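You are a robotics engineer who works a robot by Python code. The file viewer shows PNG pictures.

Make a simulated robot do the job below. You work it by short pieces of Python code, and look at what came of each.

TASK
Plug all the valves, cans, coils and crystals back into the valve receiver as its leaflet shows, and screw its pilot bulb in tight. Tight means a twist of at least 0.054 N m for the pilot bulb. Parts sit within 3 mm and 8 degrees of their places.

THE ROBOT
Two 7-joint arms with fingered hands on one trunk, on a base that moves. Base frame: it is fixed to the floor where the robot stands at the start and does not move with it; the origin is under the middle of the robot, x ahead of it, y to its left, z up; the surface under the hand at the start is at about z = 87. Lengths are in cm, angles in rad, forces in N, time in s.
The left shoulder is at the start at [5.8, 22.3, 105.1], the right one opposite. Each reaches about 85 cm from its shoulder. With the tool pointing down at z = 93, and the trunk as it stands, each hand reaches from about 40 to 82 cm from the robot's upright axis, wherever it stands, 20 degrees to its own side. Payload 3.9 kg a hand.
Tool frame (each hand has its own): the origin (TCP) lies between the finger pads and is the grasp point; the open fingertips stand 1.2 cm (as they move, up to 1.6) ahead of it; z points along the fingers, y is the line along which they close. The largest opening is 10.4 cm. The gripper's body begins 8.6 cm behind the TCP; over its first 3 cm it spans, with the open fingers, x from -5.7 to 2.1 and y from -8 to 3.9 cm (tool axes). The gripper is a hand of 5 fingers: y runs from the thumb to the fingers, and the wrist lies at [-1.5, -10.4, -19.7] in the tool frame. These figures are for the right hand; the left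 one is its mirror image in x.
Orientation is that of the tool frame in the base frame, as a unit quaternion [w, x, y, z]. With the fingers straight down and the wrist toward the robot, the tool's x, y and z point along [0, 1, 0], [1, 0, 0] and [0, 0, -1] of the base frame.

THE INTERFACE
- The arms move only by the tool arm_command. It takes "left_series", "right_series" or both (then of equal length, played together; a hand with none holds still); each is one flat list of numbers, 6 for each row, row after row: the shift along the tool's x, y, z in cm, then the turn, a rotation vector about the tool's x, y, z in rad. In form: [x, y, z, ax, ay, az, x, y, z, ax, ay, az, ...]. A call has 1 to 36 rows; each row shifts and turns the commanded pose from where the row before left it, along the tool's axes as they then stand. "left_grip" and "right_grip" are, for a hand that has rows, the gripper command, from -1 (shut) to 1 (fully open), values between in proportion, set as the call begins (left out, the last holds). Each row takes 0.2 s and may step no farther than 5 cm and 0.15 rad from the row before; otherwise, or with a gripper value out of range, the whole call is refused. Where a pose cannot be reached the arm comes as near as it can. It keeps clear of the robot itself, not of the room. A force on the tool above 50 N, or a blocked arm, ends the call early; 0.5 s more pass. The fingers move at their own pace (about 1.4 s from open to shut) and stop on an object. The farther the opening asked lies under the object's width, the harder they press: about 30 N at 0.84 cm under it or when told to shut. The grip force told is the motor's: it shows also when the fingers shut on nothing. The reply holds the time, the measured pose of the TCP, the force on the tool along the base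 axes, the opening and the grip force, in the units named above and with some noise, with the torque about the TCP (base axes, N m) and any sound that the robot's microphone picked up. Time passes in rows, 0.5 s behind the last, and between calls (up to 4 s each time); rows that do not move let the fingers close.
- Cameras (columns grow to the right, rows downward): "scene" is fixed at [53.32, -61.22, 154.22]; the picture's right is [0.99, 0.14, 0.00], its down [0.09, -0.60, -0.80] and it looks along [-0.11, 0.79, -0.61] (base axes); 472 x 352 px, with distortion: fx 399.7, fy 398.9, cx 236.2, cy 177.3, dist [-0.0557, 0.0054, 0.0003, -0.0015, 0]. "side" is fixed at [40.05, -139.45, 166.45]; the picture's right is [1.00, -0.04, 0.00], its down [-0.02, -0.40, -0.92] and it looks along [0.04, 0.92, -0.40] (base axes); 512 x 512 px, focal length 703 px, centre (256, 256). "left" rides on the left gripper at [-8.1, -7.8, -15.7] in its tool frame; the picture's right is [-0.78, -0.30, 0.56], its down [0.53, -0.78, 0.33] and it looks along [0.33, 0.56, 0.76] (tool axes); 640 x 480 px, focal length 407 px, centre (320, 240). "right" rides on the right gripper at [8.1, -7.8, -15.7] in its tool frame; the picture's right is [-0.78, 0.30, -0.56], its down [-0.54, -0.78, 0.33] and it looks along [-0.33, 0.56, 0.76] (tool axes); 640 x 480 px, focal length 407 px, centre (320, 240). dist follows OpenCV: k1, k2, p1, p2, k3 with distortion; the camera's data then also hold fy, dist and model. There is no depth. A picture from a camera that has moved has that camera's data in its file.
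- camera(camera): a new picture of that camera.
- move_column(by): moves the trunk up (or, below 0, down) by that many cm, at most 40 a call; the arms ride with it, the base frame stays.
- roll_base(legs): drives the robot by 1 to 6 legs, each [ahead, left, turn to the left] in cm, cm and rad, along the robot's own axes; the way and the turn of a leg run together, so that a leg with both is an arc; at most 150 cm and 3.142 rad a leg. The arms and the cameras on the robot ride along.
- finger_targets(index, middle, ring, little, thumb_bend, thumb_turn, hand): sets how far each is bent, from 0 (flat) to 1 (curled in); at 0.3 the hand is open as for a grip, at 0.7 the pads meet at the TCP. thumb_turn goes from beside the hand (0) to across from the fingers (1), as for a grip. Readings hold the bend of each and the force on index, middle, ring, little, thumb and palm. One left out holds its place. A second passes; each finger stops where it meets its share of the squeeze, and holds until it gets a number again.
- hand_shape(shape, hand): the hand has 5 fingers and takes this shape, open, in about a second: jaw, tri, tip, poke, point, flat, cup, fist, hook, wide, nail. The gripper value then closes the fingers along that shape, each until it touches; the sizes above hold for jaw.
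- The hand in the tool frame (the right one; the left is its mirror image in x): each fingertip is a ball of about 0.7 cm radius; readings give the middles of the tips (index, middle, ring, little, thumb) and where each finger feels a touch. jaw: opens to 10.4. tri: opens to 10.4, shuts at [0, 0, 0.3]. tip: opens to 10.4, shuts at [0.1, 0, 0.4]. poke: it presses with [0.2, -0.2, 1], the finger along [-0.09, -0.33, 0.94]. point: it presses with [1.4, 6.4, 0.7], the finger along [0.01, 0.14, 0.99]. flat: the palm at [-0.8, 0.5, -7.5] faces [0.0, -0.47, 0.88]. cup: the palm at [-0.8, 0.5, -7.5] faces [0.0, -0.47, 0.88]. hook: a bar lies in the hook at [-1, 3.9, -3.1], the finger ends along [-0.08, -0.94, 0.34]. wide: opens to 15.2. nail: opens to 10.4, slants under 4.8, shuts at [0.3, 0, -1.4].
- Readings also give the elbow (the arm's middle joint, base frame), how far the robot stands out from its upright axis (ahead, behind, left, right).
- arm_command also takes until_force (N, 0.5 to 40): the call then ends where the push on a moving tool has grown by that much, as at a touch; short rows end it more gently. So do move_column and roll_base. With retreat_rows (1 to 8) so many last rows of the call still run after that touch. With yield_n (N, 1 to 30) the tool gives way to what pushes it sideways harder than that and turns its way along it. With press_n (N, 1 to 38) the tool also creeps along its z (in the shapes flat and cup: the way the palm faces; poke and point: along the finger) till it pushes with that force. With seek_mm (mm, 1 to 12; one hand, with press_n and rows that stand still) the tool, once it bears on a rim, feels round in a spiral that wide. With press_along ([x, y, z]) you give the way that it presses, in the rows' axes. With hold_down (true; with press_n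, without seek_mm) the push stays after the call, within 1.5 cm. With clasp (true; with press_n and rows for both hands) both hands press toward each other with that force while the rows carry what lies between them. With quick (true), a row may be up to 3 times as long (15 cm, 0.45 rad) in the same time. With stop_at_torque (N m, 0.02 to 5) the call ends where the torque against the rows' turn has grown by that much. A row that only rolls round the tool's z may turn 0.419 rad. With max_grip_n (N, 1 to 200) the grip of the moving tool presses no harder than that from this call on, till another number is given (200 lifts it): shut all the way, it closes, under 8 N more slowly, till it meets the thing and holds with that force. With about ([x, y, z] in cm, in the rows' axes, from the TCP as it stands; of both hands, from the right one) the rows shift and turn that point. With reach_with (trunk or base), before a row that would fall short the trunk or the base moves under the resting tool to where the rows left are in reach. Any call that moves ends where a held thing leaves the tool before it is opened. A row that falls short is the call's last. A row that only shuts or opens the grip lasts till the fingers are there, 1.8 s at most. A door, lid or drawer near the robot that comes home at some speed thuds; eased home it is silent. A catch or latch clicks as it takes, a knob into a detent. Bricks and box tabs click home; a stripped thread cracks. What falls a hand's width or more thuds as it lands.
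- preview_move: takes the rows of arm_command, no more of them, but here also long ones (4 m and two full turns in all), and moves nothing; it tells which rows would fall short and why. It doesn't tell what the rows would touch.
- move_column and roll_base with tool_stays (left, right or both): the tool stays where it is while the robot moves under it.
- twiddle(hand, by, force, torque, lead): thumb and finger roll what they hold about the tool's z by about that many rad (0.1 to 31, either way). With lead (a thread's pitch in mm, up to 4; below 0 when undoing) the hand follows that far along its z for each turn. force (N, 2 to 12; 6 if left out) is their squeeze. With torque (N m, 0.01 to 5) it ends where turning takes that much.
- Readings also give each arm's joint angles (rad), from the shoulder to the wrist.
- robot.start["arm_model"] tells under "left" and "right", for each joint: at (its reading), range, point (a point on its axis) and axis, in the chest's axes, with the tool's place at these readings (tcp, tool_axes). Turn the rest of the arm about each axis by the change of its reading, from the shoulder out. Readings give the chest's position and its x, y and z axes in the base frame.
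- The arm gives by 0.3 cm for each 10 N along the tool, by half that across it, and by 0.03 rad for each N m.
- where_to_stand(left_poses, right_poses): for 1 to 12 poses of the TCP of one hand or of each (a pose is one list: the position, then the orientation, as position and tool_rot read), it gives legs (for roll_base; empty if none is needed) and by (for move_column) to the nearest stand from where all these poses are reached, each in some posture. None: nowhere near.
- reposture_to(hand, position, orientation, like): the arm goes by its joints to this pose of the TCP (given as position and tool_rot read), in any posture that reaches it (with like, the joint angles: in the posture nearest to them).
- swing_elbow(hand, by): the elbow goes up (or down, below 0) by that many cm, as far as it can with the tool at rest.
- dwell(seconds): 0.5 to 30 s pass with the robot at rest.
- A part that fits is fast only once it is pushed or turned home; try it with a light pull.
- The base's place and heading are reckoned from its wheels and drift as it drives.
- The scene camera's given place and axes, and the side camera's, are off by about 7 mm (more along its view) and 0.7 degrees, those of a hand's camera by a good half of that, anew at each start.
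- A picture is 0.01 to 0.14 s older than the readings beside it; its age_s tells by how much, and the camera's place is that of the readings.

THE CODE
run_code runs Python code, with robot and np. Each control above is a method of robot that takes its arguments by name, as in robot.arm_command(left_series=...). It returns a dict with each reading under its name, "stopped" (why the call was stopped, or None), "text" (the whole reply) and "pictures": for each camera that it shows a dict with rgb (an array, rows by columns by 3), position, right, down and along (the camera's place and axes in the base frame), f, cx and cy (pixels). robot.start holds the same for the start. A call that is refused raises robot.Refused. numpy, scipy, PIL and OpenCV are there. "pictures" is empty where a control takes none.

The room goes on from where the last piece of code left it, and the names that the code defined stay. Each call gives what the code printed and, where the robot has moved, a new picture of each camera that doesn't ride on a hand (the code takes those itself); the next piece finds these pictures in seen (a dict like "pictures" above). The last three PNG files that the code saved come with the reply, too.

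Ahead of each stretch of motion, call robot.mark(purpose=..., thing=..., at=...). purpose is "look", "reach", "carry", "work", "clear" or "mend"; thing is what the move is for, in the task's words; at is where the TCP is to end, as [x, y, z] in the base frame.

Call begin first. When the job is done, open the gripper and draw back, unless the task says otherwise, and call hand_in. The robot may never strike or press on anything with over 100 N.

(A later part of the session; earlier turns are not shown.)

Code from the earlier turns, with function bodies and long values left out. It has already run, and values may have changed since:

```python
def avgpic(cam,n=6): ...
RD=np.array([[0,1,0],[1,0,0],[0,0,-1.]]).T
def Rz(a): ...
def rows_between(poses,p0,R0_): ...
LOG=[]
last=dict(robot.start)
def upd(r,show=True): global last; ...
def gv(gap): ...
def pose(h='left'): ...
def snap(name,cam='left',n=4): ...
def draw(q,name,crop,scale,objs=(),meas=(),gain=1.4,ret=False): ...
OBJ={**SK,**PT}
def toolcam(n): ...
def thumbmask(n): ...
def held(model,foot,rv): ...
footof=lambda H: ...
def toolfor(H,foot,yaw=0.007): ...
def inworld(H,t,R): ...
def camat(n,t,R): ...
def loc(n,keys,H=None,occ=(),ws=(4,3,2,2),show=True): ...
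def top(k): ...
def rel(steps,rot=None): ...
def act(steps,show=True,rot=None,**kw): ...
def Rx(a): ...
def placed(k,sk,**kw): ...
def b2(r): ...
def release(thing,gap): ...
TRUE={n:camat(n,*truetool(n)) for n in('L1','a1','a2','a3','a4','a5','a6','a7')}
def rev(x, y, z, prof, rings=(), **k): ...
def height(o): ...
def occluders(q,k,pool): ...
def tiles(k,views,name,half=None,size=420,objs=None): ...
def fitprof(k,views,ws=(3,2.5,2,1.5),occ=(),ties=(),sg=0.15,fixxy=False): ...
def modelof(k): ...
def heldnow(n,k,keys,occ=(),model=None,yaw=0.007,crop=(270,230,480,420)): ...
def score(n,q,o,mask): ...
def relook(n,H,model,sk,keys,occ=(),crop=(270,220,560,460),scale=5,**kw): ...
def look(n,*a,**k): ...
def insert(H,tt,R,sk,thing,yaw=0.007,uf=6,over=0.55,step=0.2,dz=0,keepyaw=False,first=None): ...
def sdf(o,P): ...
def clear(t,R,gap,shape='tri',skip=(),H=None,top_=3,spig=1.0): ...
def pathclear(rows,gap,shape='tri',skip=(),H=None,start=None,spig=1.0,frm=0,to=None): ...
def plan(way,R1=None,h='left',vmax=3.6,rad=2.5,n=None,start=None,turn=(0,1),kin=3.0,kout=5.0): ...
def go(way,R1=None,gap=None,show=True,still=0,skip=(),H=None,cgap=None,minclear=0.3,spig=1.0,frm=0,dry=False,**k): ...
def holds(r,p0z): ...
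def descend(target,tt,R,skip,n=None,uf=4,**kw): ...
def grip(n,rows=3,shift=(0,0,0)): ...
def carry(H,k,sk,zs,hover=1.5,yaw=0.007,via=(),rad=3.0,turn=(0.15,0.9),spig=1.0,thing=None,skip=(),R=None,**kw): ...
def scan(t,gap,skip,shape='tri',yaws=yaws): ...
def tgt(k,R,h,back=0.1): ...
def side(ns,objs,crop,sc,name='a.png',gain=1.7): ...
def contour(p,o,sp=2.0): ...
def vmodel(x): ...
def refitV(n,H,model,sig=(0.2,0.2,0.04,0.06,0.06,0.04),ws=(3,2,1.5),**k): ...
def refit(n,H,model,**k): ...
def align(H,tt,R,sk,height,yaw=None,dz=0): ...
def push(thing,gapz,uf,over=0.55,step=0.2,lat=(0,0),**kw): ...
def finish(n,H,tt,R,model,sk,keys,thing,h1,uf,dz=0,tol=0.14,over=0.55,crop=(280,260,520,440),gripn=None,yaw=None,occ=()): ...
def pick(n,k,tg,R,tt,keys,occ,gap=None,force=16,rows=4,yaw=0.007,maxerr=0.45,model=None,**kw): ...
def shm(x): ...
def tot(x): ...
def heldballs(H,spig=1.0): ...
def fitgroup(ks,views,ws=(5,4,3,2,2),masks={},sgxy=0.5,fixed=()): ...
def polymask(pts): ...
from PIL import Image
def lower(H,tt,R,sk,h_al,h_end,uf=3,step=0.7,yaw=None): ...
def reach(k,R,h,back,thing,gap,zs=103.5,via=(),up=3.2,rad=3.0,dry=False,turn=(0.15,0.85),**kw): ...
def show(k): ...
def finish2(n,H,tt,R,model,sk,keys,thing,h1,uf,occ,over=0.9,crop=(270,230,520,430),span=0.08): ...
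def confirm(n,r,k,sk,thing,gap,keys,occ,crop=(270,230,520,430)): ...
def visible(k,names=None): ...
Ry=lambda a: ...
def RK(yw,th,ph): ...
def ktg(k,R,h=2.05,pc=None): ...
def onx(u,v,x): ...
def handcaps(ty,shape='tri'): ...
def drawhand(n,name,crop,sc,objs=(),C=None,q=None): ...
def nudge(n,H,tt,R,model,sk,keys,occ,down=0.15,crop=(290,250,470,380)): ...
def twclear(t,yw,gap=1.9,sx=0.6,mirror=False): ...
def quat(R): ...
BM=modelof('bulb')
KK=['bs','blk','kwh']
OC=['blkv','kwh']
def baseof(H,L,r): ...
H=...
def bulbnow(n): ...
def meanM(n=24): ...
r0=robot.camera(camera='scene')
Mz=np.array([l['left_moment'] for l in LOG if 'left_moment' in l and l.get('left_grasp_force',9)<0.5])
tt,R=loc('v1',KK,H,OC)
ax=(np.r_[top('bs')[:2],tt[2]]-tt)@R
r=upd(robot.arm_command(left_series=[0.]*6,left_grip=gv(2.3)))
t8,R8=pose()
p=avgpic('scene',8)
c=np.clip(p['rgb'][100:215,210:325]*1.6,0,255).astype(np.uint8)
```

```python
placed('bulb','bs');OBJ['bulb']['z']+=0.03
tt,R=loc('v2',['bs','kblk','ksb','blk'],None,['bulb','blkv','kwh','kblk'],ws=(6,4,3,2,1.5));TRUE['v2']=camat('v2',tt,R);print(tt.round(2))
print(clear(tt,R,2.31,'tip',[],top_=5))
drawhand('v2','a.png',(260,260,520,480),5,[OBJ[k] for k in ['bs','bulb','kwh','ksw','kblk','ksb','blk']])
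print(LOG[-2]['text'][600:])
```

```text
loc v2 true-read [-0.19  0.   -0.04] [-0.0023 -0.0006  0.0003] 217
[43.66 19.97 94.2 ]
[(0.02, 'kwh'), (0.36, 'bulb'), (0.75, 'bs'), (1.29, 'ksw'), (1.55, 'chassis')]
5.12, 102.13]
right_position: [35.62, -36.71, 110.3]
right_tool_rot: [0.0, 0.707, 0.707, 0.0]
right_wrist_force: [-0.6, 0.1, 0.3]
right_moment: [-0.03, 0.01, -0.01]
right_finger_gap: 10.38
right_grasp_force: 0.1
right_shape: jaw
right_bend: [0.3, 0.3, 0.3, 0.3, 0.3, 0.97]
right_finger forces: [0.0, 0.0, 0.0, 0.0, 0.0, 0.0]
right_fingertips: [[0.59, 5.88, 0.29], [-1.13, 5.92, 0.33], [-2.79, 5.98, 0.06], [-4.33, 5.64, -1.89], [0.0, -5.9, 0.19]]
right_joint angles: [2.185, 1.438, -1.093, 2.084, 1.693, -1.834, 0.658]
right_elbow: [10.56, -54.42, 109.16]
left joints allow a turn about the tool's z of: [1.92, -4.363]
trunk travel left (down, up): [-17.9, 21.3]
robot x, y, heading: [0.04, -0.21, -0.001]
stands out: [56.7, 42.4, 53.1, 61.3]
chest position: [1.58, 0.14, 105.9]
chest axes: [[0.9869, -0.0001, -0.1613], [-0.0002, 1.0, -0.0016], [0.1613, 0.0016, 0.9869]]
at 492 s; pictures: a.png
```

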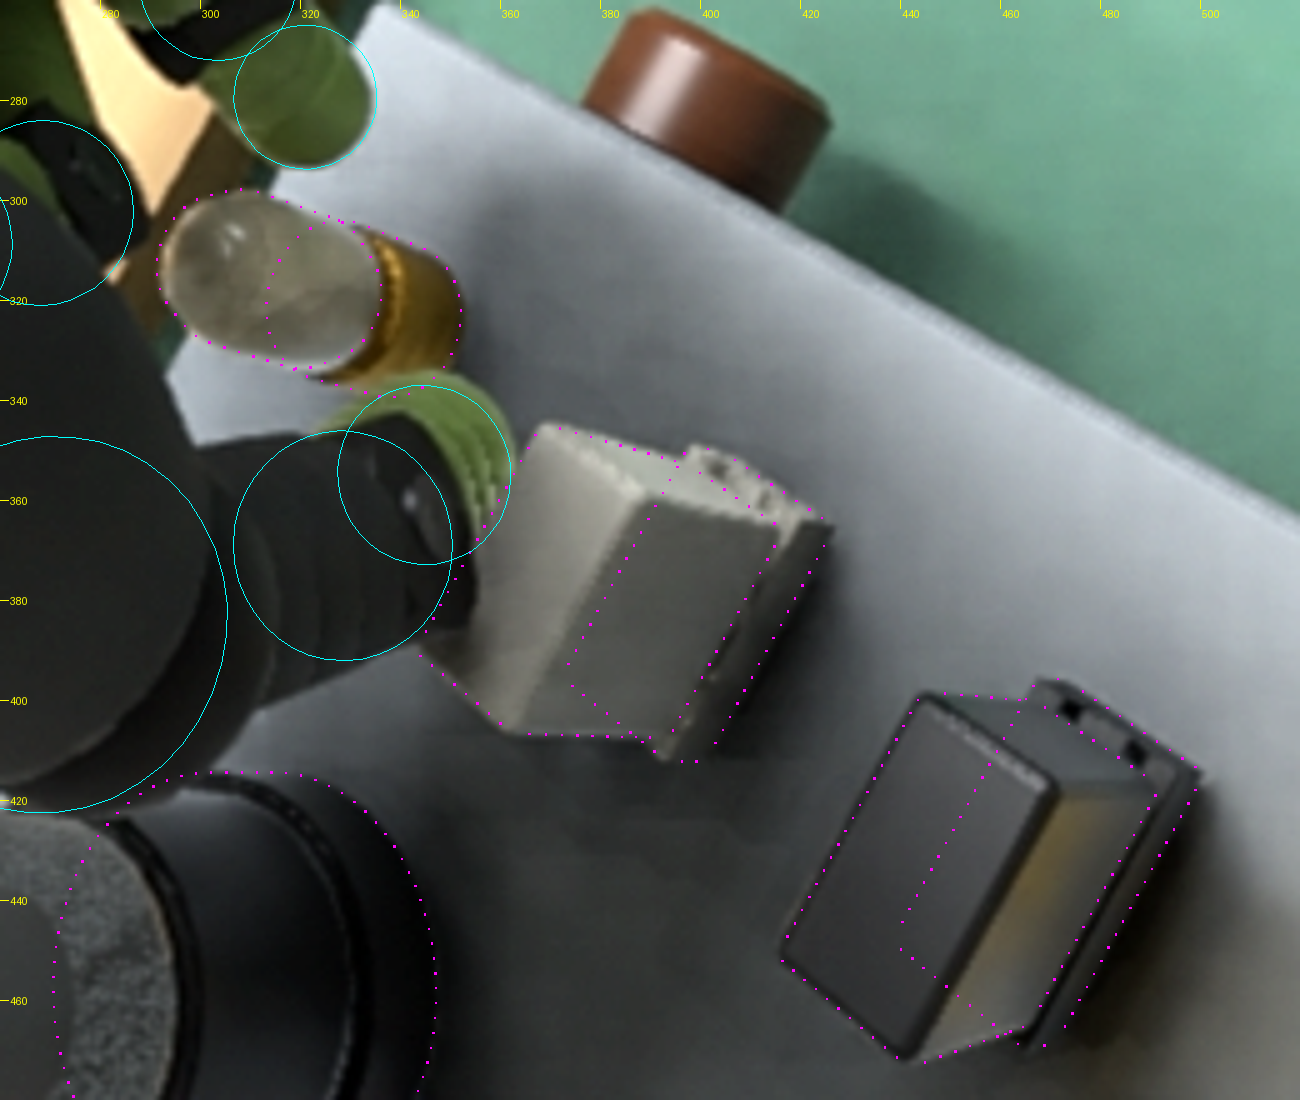

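```python
RT=Rz(-1.42)@RD;tB=np.r_[top('bs')[:2],94.3]
robot.mark(purpose='mend',thing='pilot bulb',at=list(tB))
p0,R0c=pose();d=tB-tt
seq=[(0.45,0.15,0),(0.85,0.6,0.03),(1,1.3,0.18),(1,2.1,0.38),(1,2.8,0.58),(1,3.25,0.78),(1,3.45,0.93),(1,3.5,1)]
poses=[(p0+np.r_[d[:2]*a,z],Rz(0.72*c)@R0c) for a,z,c in seq]
rows=rows_between(poses,p0,R0c)
print(pathclear(rows,2.31,'tip',[],start=(tt,R)));pv=robot.preview_move(left_series=rows)['text'];print(pv[:60]);assert pv.startswith('every row')
r=upd(robot.arm_command(left_series=rows))
t1,R1=pose();print('open tri',clear(t1,R1,10.4,'tri'))
assert clear(t1,R1,10.4,'tri')[0][0]>0.8
r=upd(robot.hand_shape(shape='tri',hand='left'));SHAPE='tri'
snap('v3');tt,R=loc('v3',['bs','kwh','blk'],None,['bulb','blkv','kwh']);TRUE['v3']=camat('v3',tt,R);print(tt.round(2))
draw(TRUE['v3'],'a.png',(300,260,480,440),6,[OBJ[k] for k in ['bs','bulb','kwh','ksw']],gain=1.6)
```

```text
[(0.12, 'kwh', 0), (0.34, 'bulb', 0), (0.77, 'bs', 0), (1.38, 'ksw', 0)]
every row is in reach
left fingertips at the last pose, as n
t 493.6 pos [44.75, 18.29, 97.68] rot [-0.012 -0.006 -1.421] F [-0.6, 0.0, -0.1] meanF None M [-0.02, 0.0, -0.01] gap 2.32 grip 0.1 ff [0.0, 0.0, 0.0, 0.1, 0.1, 0.0] | heard: None | stop: None
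open tri [(1.34, 'kwh'), (2.31, 'kblk'), (2.82, 'blkv')]
t 494.5 pos [44.65, 18.29, 97.71] rot [-0.011 -0.005 -1.419] F [0.2, 0.5, 0.8] meanF None M [-0.02, 0.03, -0.03] gap 9.68 grip 0.0 ff [0.0, 0.1, 0.0, 0.1, 0.1, 0.1] | heard: None | stop: None
loc v3 true-read [0.02 0.11 0.04] [ 0.0002 -0.0001  0.0001] 90
[44.67 18.4  97.75]
at 495 s; pictures: scene, side, a.png
```

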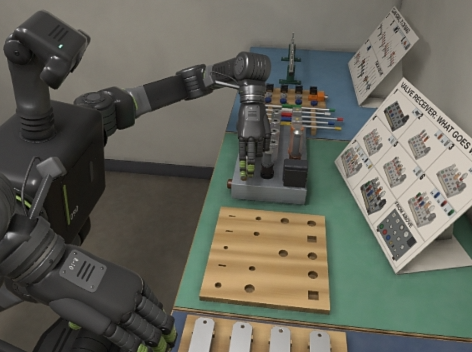

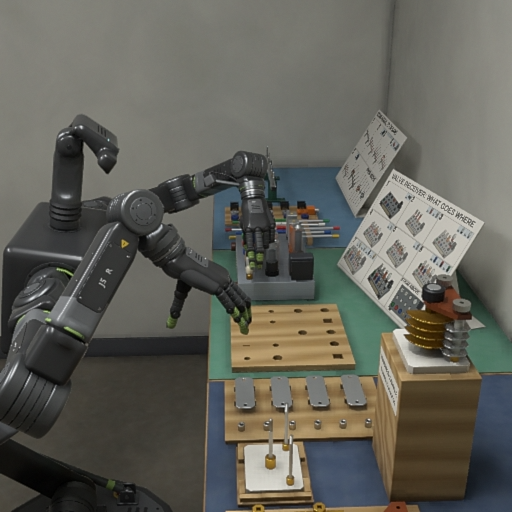

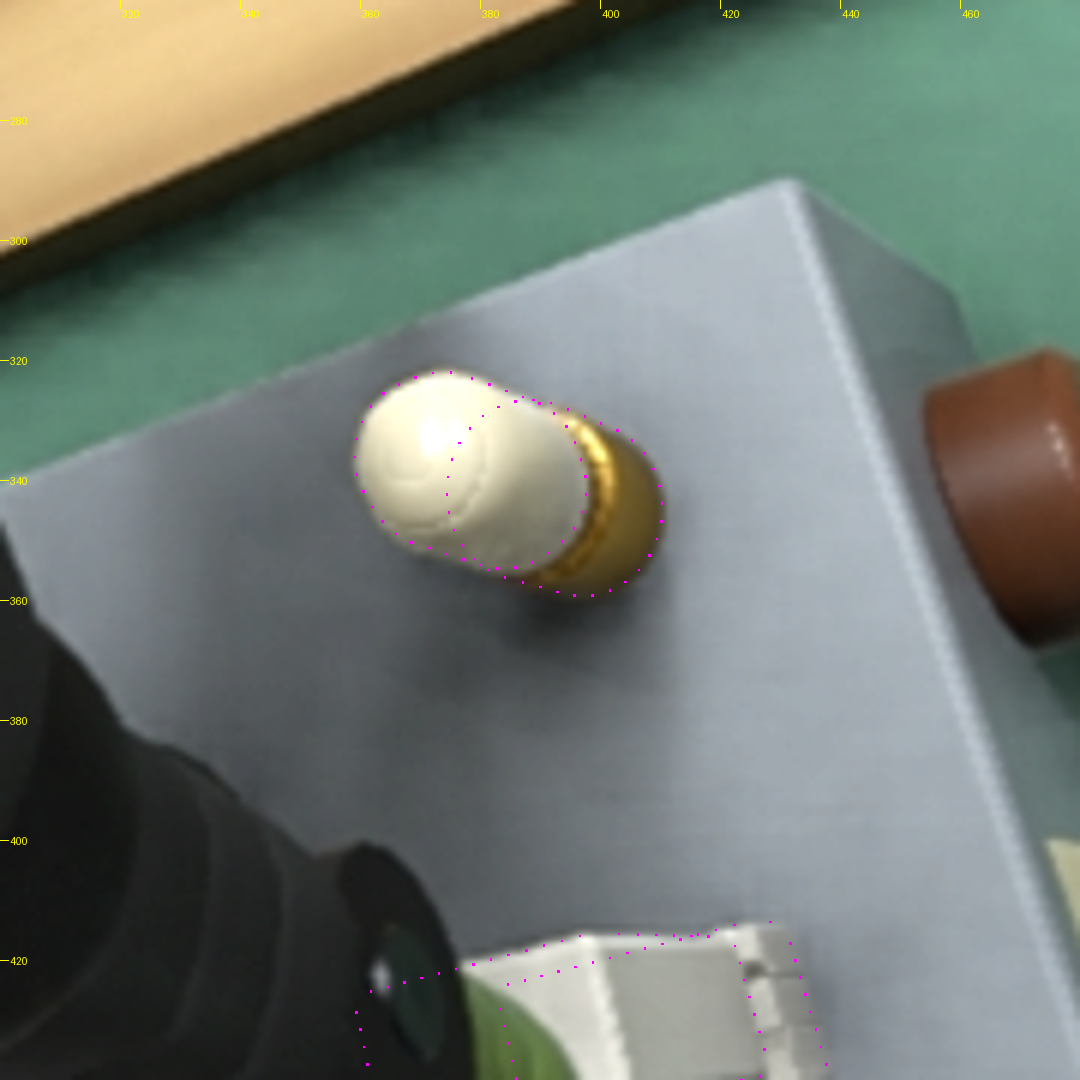

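```python
p0,R0c=pose();d=tB-tt
r=go([p0+[d[0],d[1],-0.7]],RT,gap=2.3,n=6,kin=1.5,kout=2.5,minclear=0.3)
snap('v4');tt,R=loc('v4',['bs','kwh','blk'],None,['bulb','blkv','kwh']);print(tt.round(2),r['left_fingertips'])
print('at grip',clear(tB,RT,r['left_finger_gap'],'tri',[],top_=5))
r=descend(tB,tt,RT,['bulb','bs'],minclear=0.2,uf=3)
snap('v5');tt,R=loc('v5',['bs','kwh','blk'],None,['bulb','blkv','kwh']);TRUE['v5']=camat('v5',tt,R);print(tt.round(2),'axis in tool',((tB-tt)@R).round(2))
draw(TRUE['v5'],'a.png',(270,250,450,430),6,[OBJ[k] for k in ['bs','bulb','kwh','ksw']],gain=1.6)
```

```text
rows 6 clear [(0.84, 'kwh', 5), (1.63, 'kblk', 5), (2.17, 'blkv', 5), (3.6, 'ksw', 5)]
t 497.0 pos [44.23, 18.9, 97.27] rot [-0.003  0.003 -1.417] F [0.6, 0.2, 0.5] meanF None M [0.01, -0.01, -0.03] gap 2.29 grip 0.0 ff [0.0, 0.0, 0.1, 0.0, 0.0, 0.0] | heard: None | stop: None
loc v4 true-read [-0.06  0.11 -0.06] [-0.0012 -0.0003 -0.    ] 152
[44.17 19.01 97.21] [[-0.9, 1.81, 0.42], [0.91, 1.87, 0.4], [2.47, -0.76, -5.44], [3.58, -0.77, -6.07], [0.02, -1.95, 0.28]]
at grip [(0.38, 'bulb'), (0.54, 'kwh'), (0.69, 'blkv'), (0.91, 'bs'), (1.7, 'chassis')]
rows 5 clear [(0.66, 'kwh', 4), (0.71, 'blkv', 4), (1.76, 'chassis', 4), (1.88, 'ksw', 4)]
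t 498.8 pos [44.24, 19.23, 94.17] rot [ 0.005 -0.002 -1.425] F [-0.3, -0.3, -0.3] meanF None M [0.01, 0.02, 0.01] gap 2.29 grip 0.0 ff [0.0, 0.1, 0.1, 0.0, 0.1, 0.1] | heard: None | stop: None
loc v5 true-read [ 0.02  0.04 -0.  ] [-0.0004 -0.0002  0.0003] 119
[44.26 19.27 94.17] axis in tool [-0.05  0.12 -0.13]
at 499 s; pictures: scene, side, a.png
```

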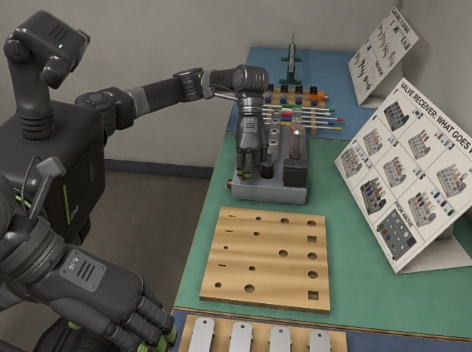

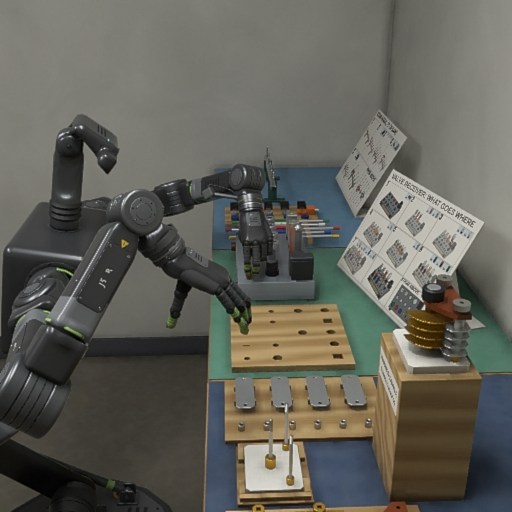

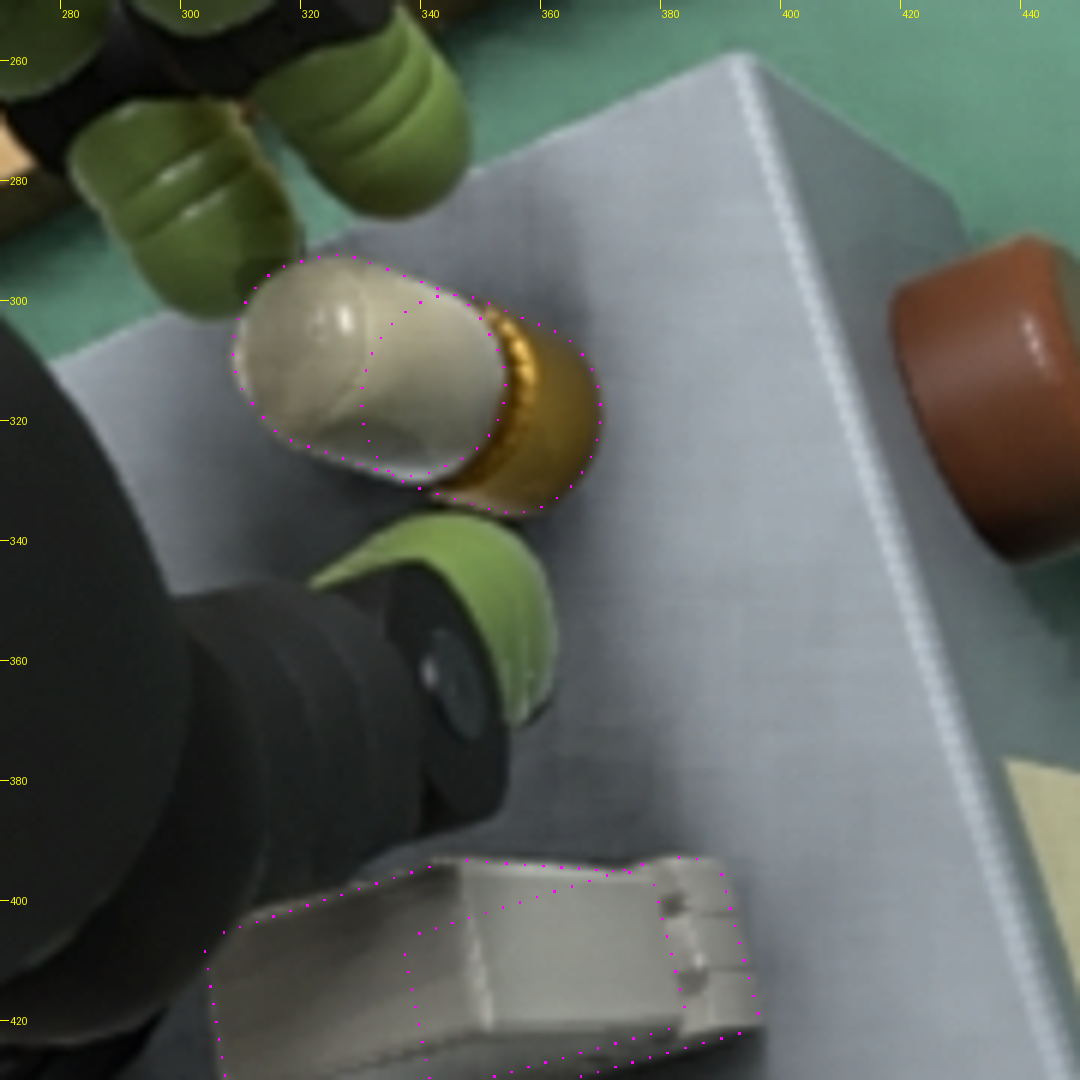

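```python
robot.mark(purpose='work',thing='pilot bulb',at=list(tB))
r=grip(16,5,(-0.03,-0.06,0.0))
assert np.hypot(*r['left_mean force'][:2])<4 and r['left_grasp_force']>8
def twist(n,step=0.03,stop=0.075):
    r=upd(robot.arm_command(left_series=[0,0,0,0,0,step]*n,stop_at_torque=stop));print('tips',r['left_fingertips'],r['left_touch']);return r
r=twist(8)
```

```text
t 500.9 pos [44.15, 19.08, 94.28] rot [ 0.003 -0.003 -1.425] F [0.5, -1.5, 0.2] meanF [0.43, -0.39, 0.1] M [-0.05, -0.05, 0.04] gap 0.53 grip 10.9 ff [6.1, 5.3, 0.0, 0.0, 10.2, 0.0] | heard: None | stop: None
tips [[-0.93, 0.85, 0.49], [0.75, 0.97, 0.46], [2.52, -0.63, -6.39], [3.68, -0.57, -6.98], [-0.01, -1.13, 0.3]] [[-0.63, 0.48, 0.46], [0.51, 0.63, 0.52], None, None, [-0.04, -0.74, 0.35]]
t 503.0 pos [44.17, 19.08, 94.28] rot [-0.    -0.003 -1.661] F [-2.5, 1.8, -0.9] meanF None M [-0.06, 0.01, -0.01] gap 0.49 grip 16.0 ff [11.0, 9.4, 0.0, 0.0, 15.3, 0.1] | heard: None | stop: None
tips [[-0.89, 0.94, 0.51], [0.97, 0.79, 0.25], [2.53, -0.34, -6.49], [3.74, -0.56, -7.12], [-0.1, -1.15, 0.36]] [[-0.64, 0.56, 0.47], [0.5, 0.57, 0.76], None, None, [-0.23, -0.67, 0.32]]
at 503 s; pictures: scene, side
```

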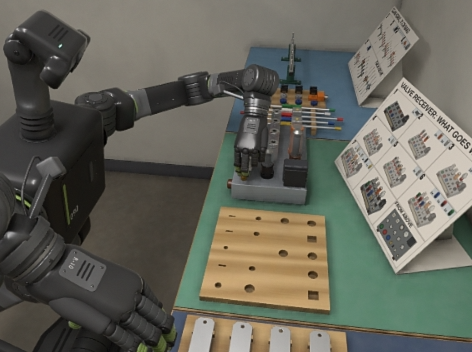

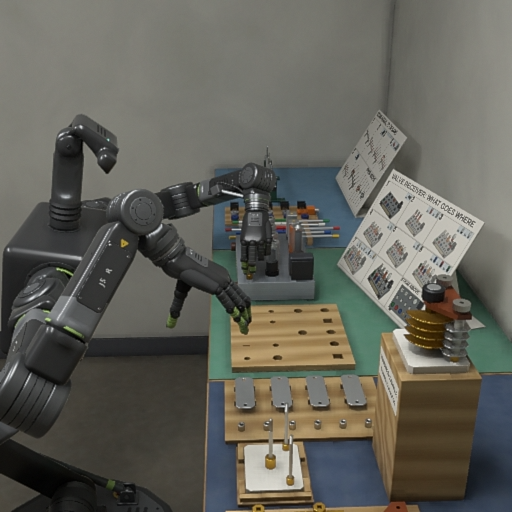

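```python
def meanM(n=6):
    M=[];F=[]
    for i in range(n):
        r=upd(robot.dwell(seconds=0.5),show=False);M.append(r['left_moment']);F.append(r['left_mean force'])
    M=np.array(M);print('M',M.mean(0).round(3),M[:,2],'F',np.mean(F,0).round(2),'clock',r['clock'],[k for k in r if 'mean' in k]);return M.mean(0)
meanM(6)
snap('v6');tt,R=loc('v6',['bs','kwh','blk'],None,['bulb','blkv','kwh']);TRUE['v6']=camat('v6',tt,R);print(tt.round(2),'axis in tool',((tB-tt)@R).round(2))
draw(TRUE['v6'],'a.png',(285,265,405,375),9,[OBJ[k] for k in ['bs','bulb']],gain=1.6)
print([ (l['clock'],l.get('heard')) for l in LOG if l.get('heard') and l['clock']>385])
```

```text
M [-0.033 -0.005  0.042] [0.   0.07 0.02 0.04 0.06 0.06] F [-2.33  1.82  0.  ] clock 506.1 ['left_mean force', 'right_mean force']
loc v6 true-read [ 0.1   0.13 -0.05] [-0.0018 -0.0009 -0.0004] 166
[44.28 19.19 94.23] axis in tool [-0.04  0.05 -0.07]
[]
at 506 s; pictures: scene, side, a.png
```

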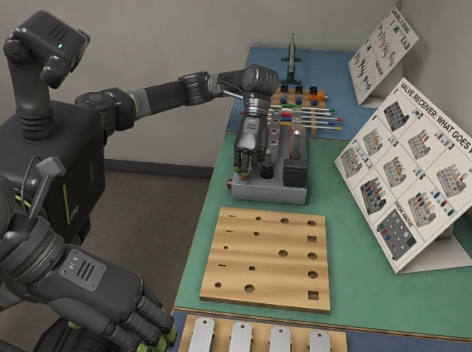

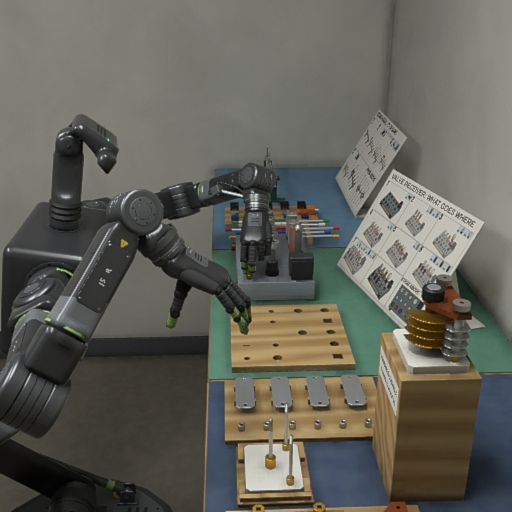

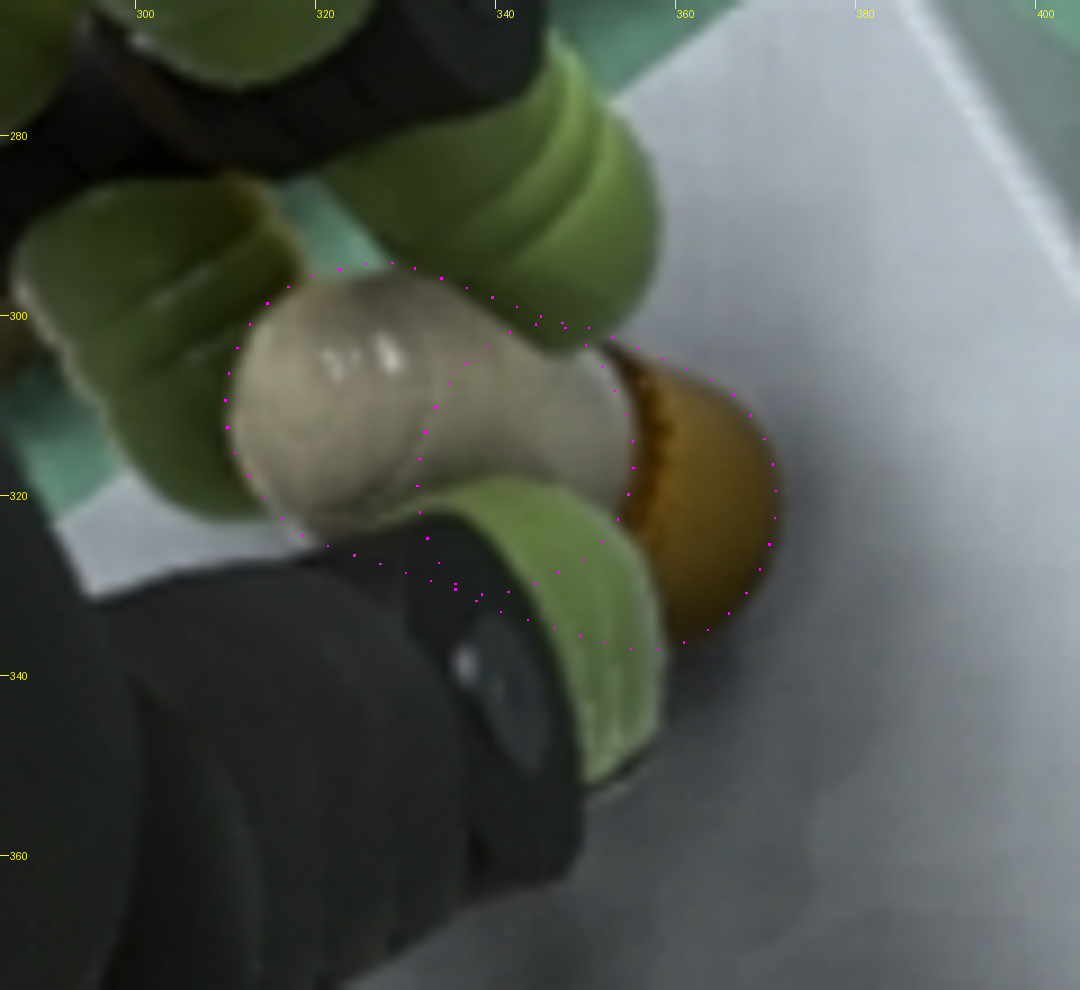

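```python
print(robot.preview_move(left_series=[0,0,0,0,0,0.03]*16)['text'][:300])
r=twist(5,stop=0.045);print(r['left_elbow'],r['left_joint angles'])
meanM(6)
```

```text
every row is in reach
left fingertips at the last pose, as now bent (base frame): [[43.0, 19.0, 93.9], [44.6, 17.9, 94.0], [46.6, 18.1, 100.8], [47.7, 17.6, 101.4], [44.9, 20.2, 94.0]]
t 508.0 pos [44.32, 19.28, 94.34] rot [ 0.005 -0.002 -1.811] F [1.3, 0.1, 0.1] meanF None M [-0.07, -0.02, 0.04] gap 0.58 grip 11.6 ff [7.8, 9.3, 0.1, 0.0, 10.4, 0.0] | heard: None | stop: None
tips [[-1.01, 0.75, 0.38], [0.97, 0.79, 0.25], [2.53, -0.34, -6.49], [3.74, -0.56, -7.12], [-0.18, -1.18, 0.16]] [[-0.61, 0.54, 0.37], [0.51, 0.56, 0.44], None, None, [-0.2, -0.65, 0.17]]
[26.83, 46.9, 102.24] [1.532, 0.909, -1.019, 1.735, 2.046, -1.599, -0.913]
M [-0.025 -0.007  0.045] [0.03 0.06 0.03 0.04 0.09 0.02] F [-0.63  1.61  0.03] clock 511.0 ['left_mean force', 'right_mean force']
at 511 s; pictures: scene, side
```

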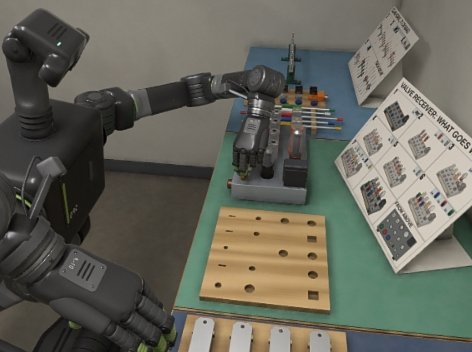

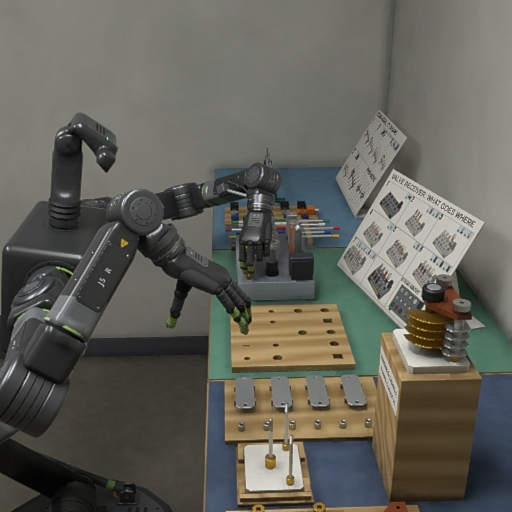

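```python
print(last['left_grasp_force'],last['left_finger forces'],last['left_fingertips'])
r=upd(robot.arm_command(left_series=[0,0,0,0,0,0.03]*8,stop_at_torque=0.04,left_grip=-1,max_grip_n=20));print('tips',r['left_fingertips'],r['left_touch'])
if np.hypot(*r['left_wrist_force'][:2])<8: meanM(6)
print(last['left_grasp_force'],last['left_finger forces'],last['left_fingertips'])
```

```text
16.4 [10.2, 12.1, 0.0, 0.1, 14.8, 0.1] [[-0.92, 0.83, 0.41], [0.99, 0.84, 0.3], [2.53, -0.34, -6.49], [3.74, -0.56, -7.12], [-0.12, -1.1, 0.2]]
t 512.1 pos [44.28, 19.33, 94.36] rot [ 0.007 -0.007 -1.86 ] F [0.4, 2.4, 0.8] meanF None M [-0.07, -0.01, 0.04] gap 0.4 grip 20.0 ff [10.3, 13.6, 0.0, 0.0, 18.8, 0.0] | heard: None | stop: stopped in row 3 (left hand): the torque grew by the amount asked; the commanded pose is now the measured one
tips [[-0.92, 0.83, 0.41], [0.99, 0.84, 0.3], [2.53, -0.34, -6.49], [3.74, -0.56, -7.12], [-0.12, -1.1, 0.2]] [[-0.67, 0.49, 0.47], [0.66, 0.47, 0.75], None, None, [-0.14, -0.53, 0.25]]
M [-0.063 -0.042  0.093] [0.09 0.06 0.12 0.1  0.08 0.11] F [1.6  2.37 0.23] clock 515.1 ['left_mean force', 'right_mean force']
20.0 [15.3, 25.2, 0.0, 0.1, 19.3, 0.0] [[-0.96, 0.68, 0.48], [0.89, 0.77, 0.3], [2.53, -0.34, -6.49], [3.74, -0.56, -7.12], [-0.18, -1.06, 0.27]]
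at 515 s; pictures: scene, side
```

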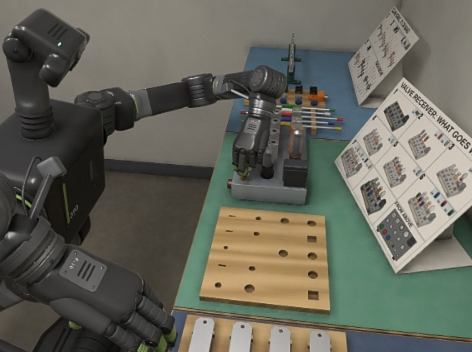

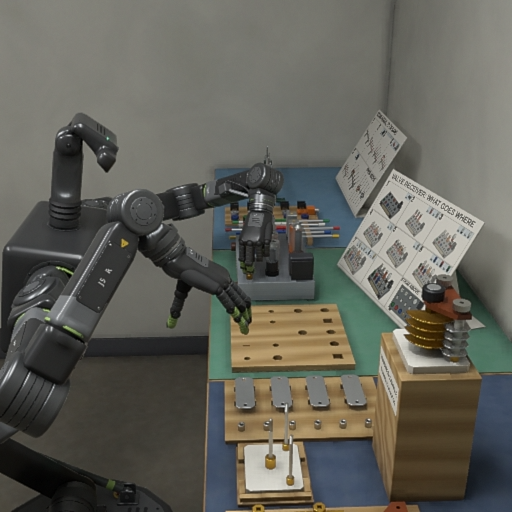

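```python
print('sounds',[(l['clock'],l.get('heard')) for l in LOG if l.get('heard') and l['clock']>385])
t1,R1=pose();print('other contacts?',clear(t1,R1,0.6,'tri',['bulb'],top_=4))
goal=np.array([36.0,33.0,110.0])
robot.mark(purpose='clear',thing='pilot bulb',at=list(goal))
r=act([(0,0,0)],left_grip=gv(2.1))
snap('w1');tt,R=loc('w1',['bs','kwh','blk'],None,['bulb','blkv','kwh']);TRUE['w1']=camat('w1',tt,R);print(tt.round(2),clear(tt,R,r['left_finger_gap'],'tri',top_=4))
draw(TRUE['w1'],'a.png',(270,250,450,430),6,[OBJ[k] for k in ['bs','bulb','kwh','ksw']],gain=1.6)
```

```text
sounds []
other contacts? [(0.51, 'bs'), (1.04, 'kwh'), (1.65, 'blkv'), (1.67, 'chassis')]
t 516.7 pos [44.3, 19.1, 94.27] rot [ 0.007 -0.003 -1.86 ] F [0.3, 0.3, -0.1] meanF [0.51, 0.72, 0.06] M [-0.01, -0.01, 0.03] gap 2.32 grip 0.1 ff [0.0, 0.0, 0.0, 0.1, 0.1, 0.1] | heard: None | stop: None
loc w1 true-read [-0.06  0.04 -0.06] [-0.0019 -0.0008 -0.0003] 163
[44.24 19.14 94.21] [(0.4, 'bulb'), (0.57, 'kwh'), (0.85, 'bs'), (1.61, 'chassis')]
at 517 s; pictures: scene, side, a.png
```

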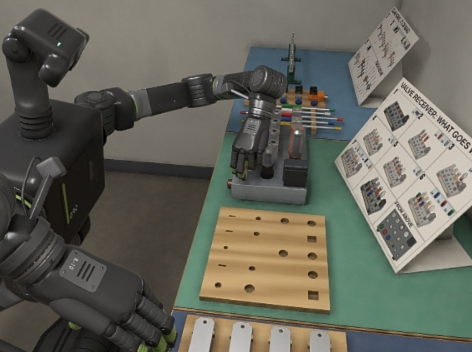

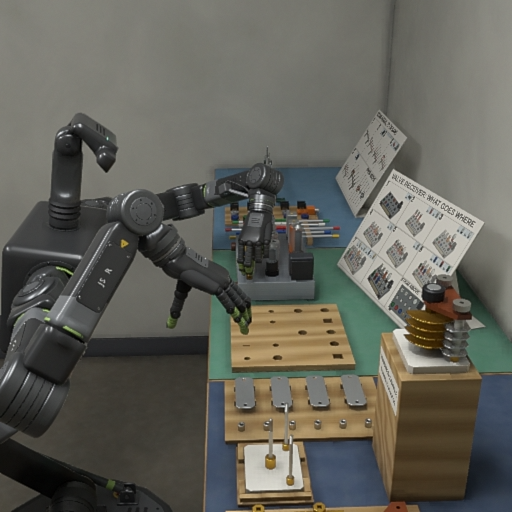

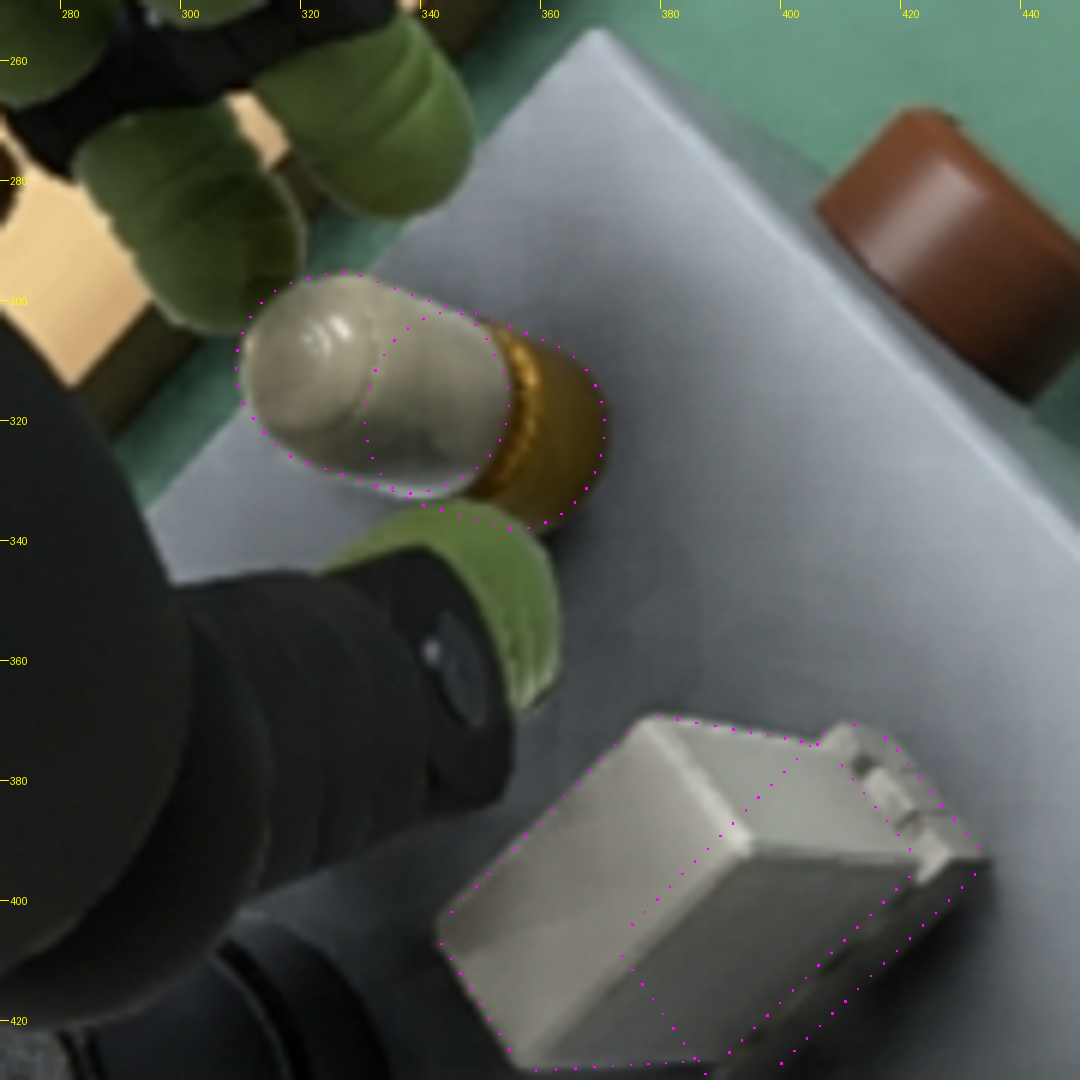

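```python
goal=np.array([36.5,42.0,112.0]);robot.mark(purpose='clear',thing='pilot bulb',at=list(goal))
p0,R0c=pose()
r=go([p0+[0,0,7.5]],R0c,n=5,kin=2.5,kout=1,minclear=0.3,until_force=None) if False else go([p0+[0,0,7.5]],R0c,n=5,kin=2.5,kout=1,minclear=0.3)
p0,_=pose()
r=go([p0+[-1.5,2,6],goal],RD,gap=10.3,rad=5,turn=(0.05,0.95),kin=1.5,minclear=1.5)
snap('x1',n=8)
tt,R=loc('x1',['green','red','blue','kyel','kblk','sh1','sh2','sh3','orange','bs'],None,['green','red','blue','kyel','kblk','kwh','bulb','sh1','sh2','sh3','blkv']);TRUE['x1']=camat('x1',tt,R)
parts=['ifA','ifB','orange','rect','blkv','sh1','sh2','sh3','sh4','green','red','blue','kyel','kblk','kwh','bulb']
draw(TRUE['x1'],'a.png',(240,100,640,460),4,[dict(OBJ[k],only=False) for k in parts],gain=1.4)
p=avgpic('scene',8);c=np.clip(p['rgb'][100:215,210:325]*1.5,0,255).astype(np.uint8);A=Image.fromarray(c).resize((690,690),Image.BICUBIC)
p=avgpic('side',8);c=np.clip(p['rgb'][200:315,215:330]*1.5,0,255).astype(np.uint8);B=Image.fromarray(c).resize((690,690),Image.BICUBIC)
W=Image.new('RGB',(1380,690));W.paste(A,(0,0));W.paste(B,(690,0));W.save('b.png')
```

```text
rows 5 clear [(0.39, 'bulb', 0), (0.69, 'kwh', 0), (0.98, 'bs', 0), (1.79, 'blkv', 0)]
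t 518.4 pos [44.31, 18.98, 101.9] rot [ 0.007 -0.003 -1.86 ] F [0.4, -0.5, -0.7] meanF None M [0.03, 0.0, 0.03] gap 2.32 grip 0.0 ff [0.0, 0.0, 0.0, 0.1, 0.0, 0.0] | heard: None | stop: None
rows 19 clear [(3.8, 'blkv', 0), (5.46, 'sh1', 0), (5.82, 'kwh', 0), (6.02, 'kblk', 0)]
t 522.5 pos [36.39, 42.38, 111.94] rot [-0.003  0.     0.003] F [0.5, -0.1, 0.6] meanF None M [0.05, -0.01, -0.01] gap 9.75 grip 0.1 ff [0.0, 0.1, 0.0, 0.1, 0.0, 0.0] | heard: None | stop: None
loc x1 true-read [ 0.05 -0.08 -0.07] [ 0.0025  0.0004 -0.0012] 502
at 526 s; pictures: scene, side, a.png, b.png
```

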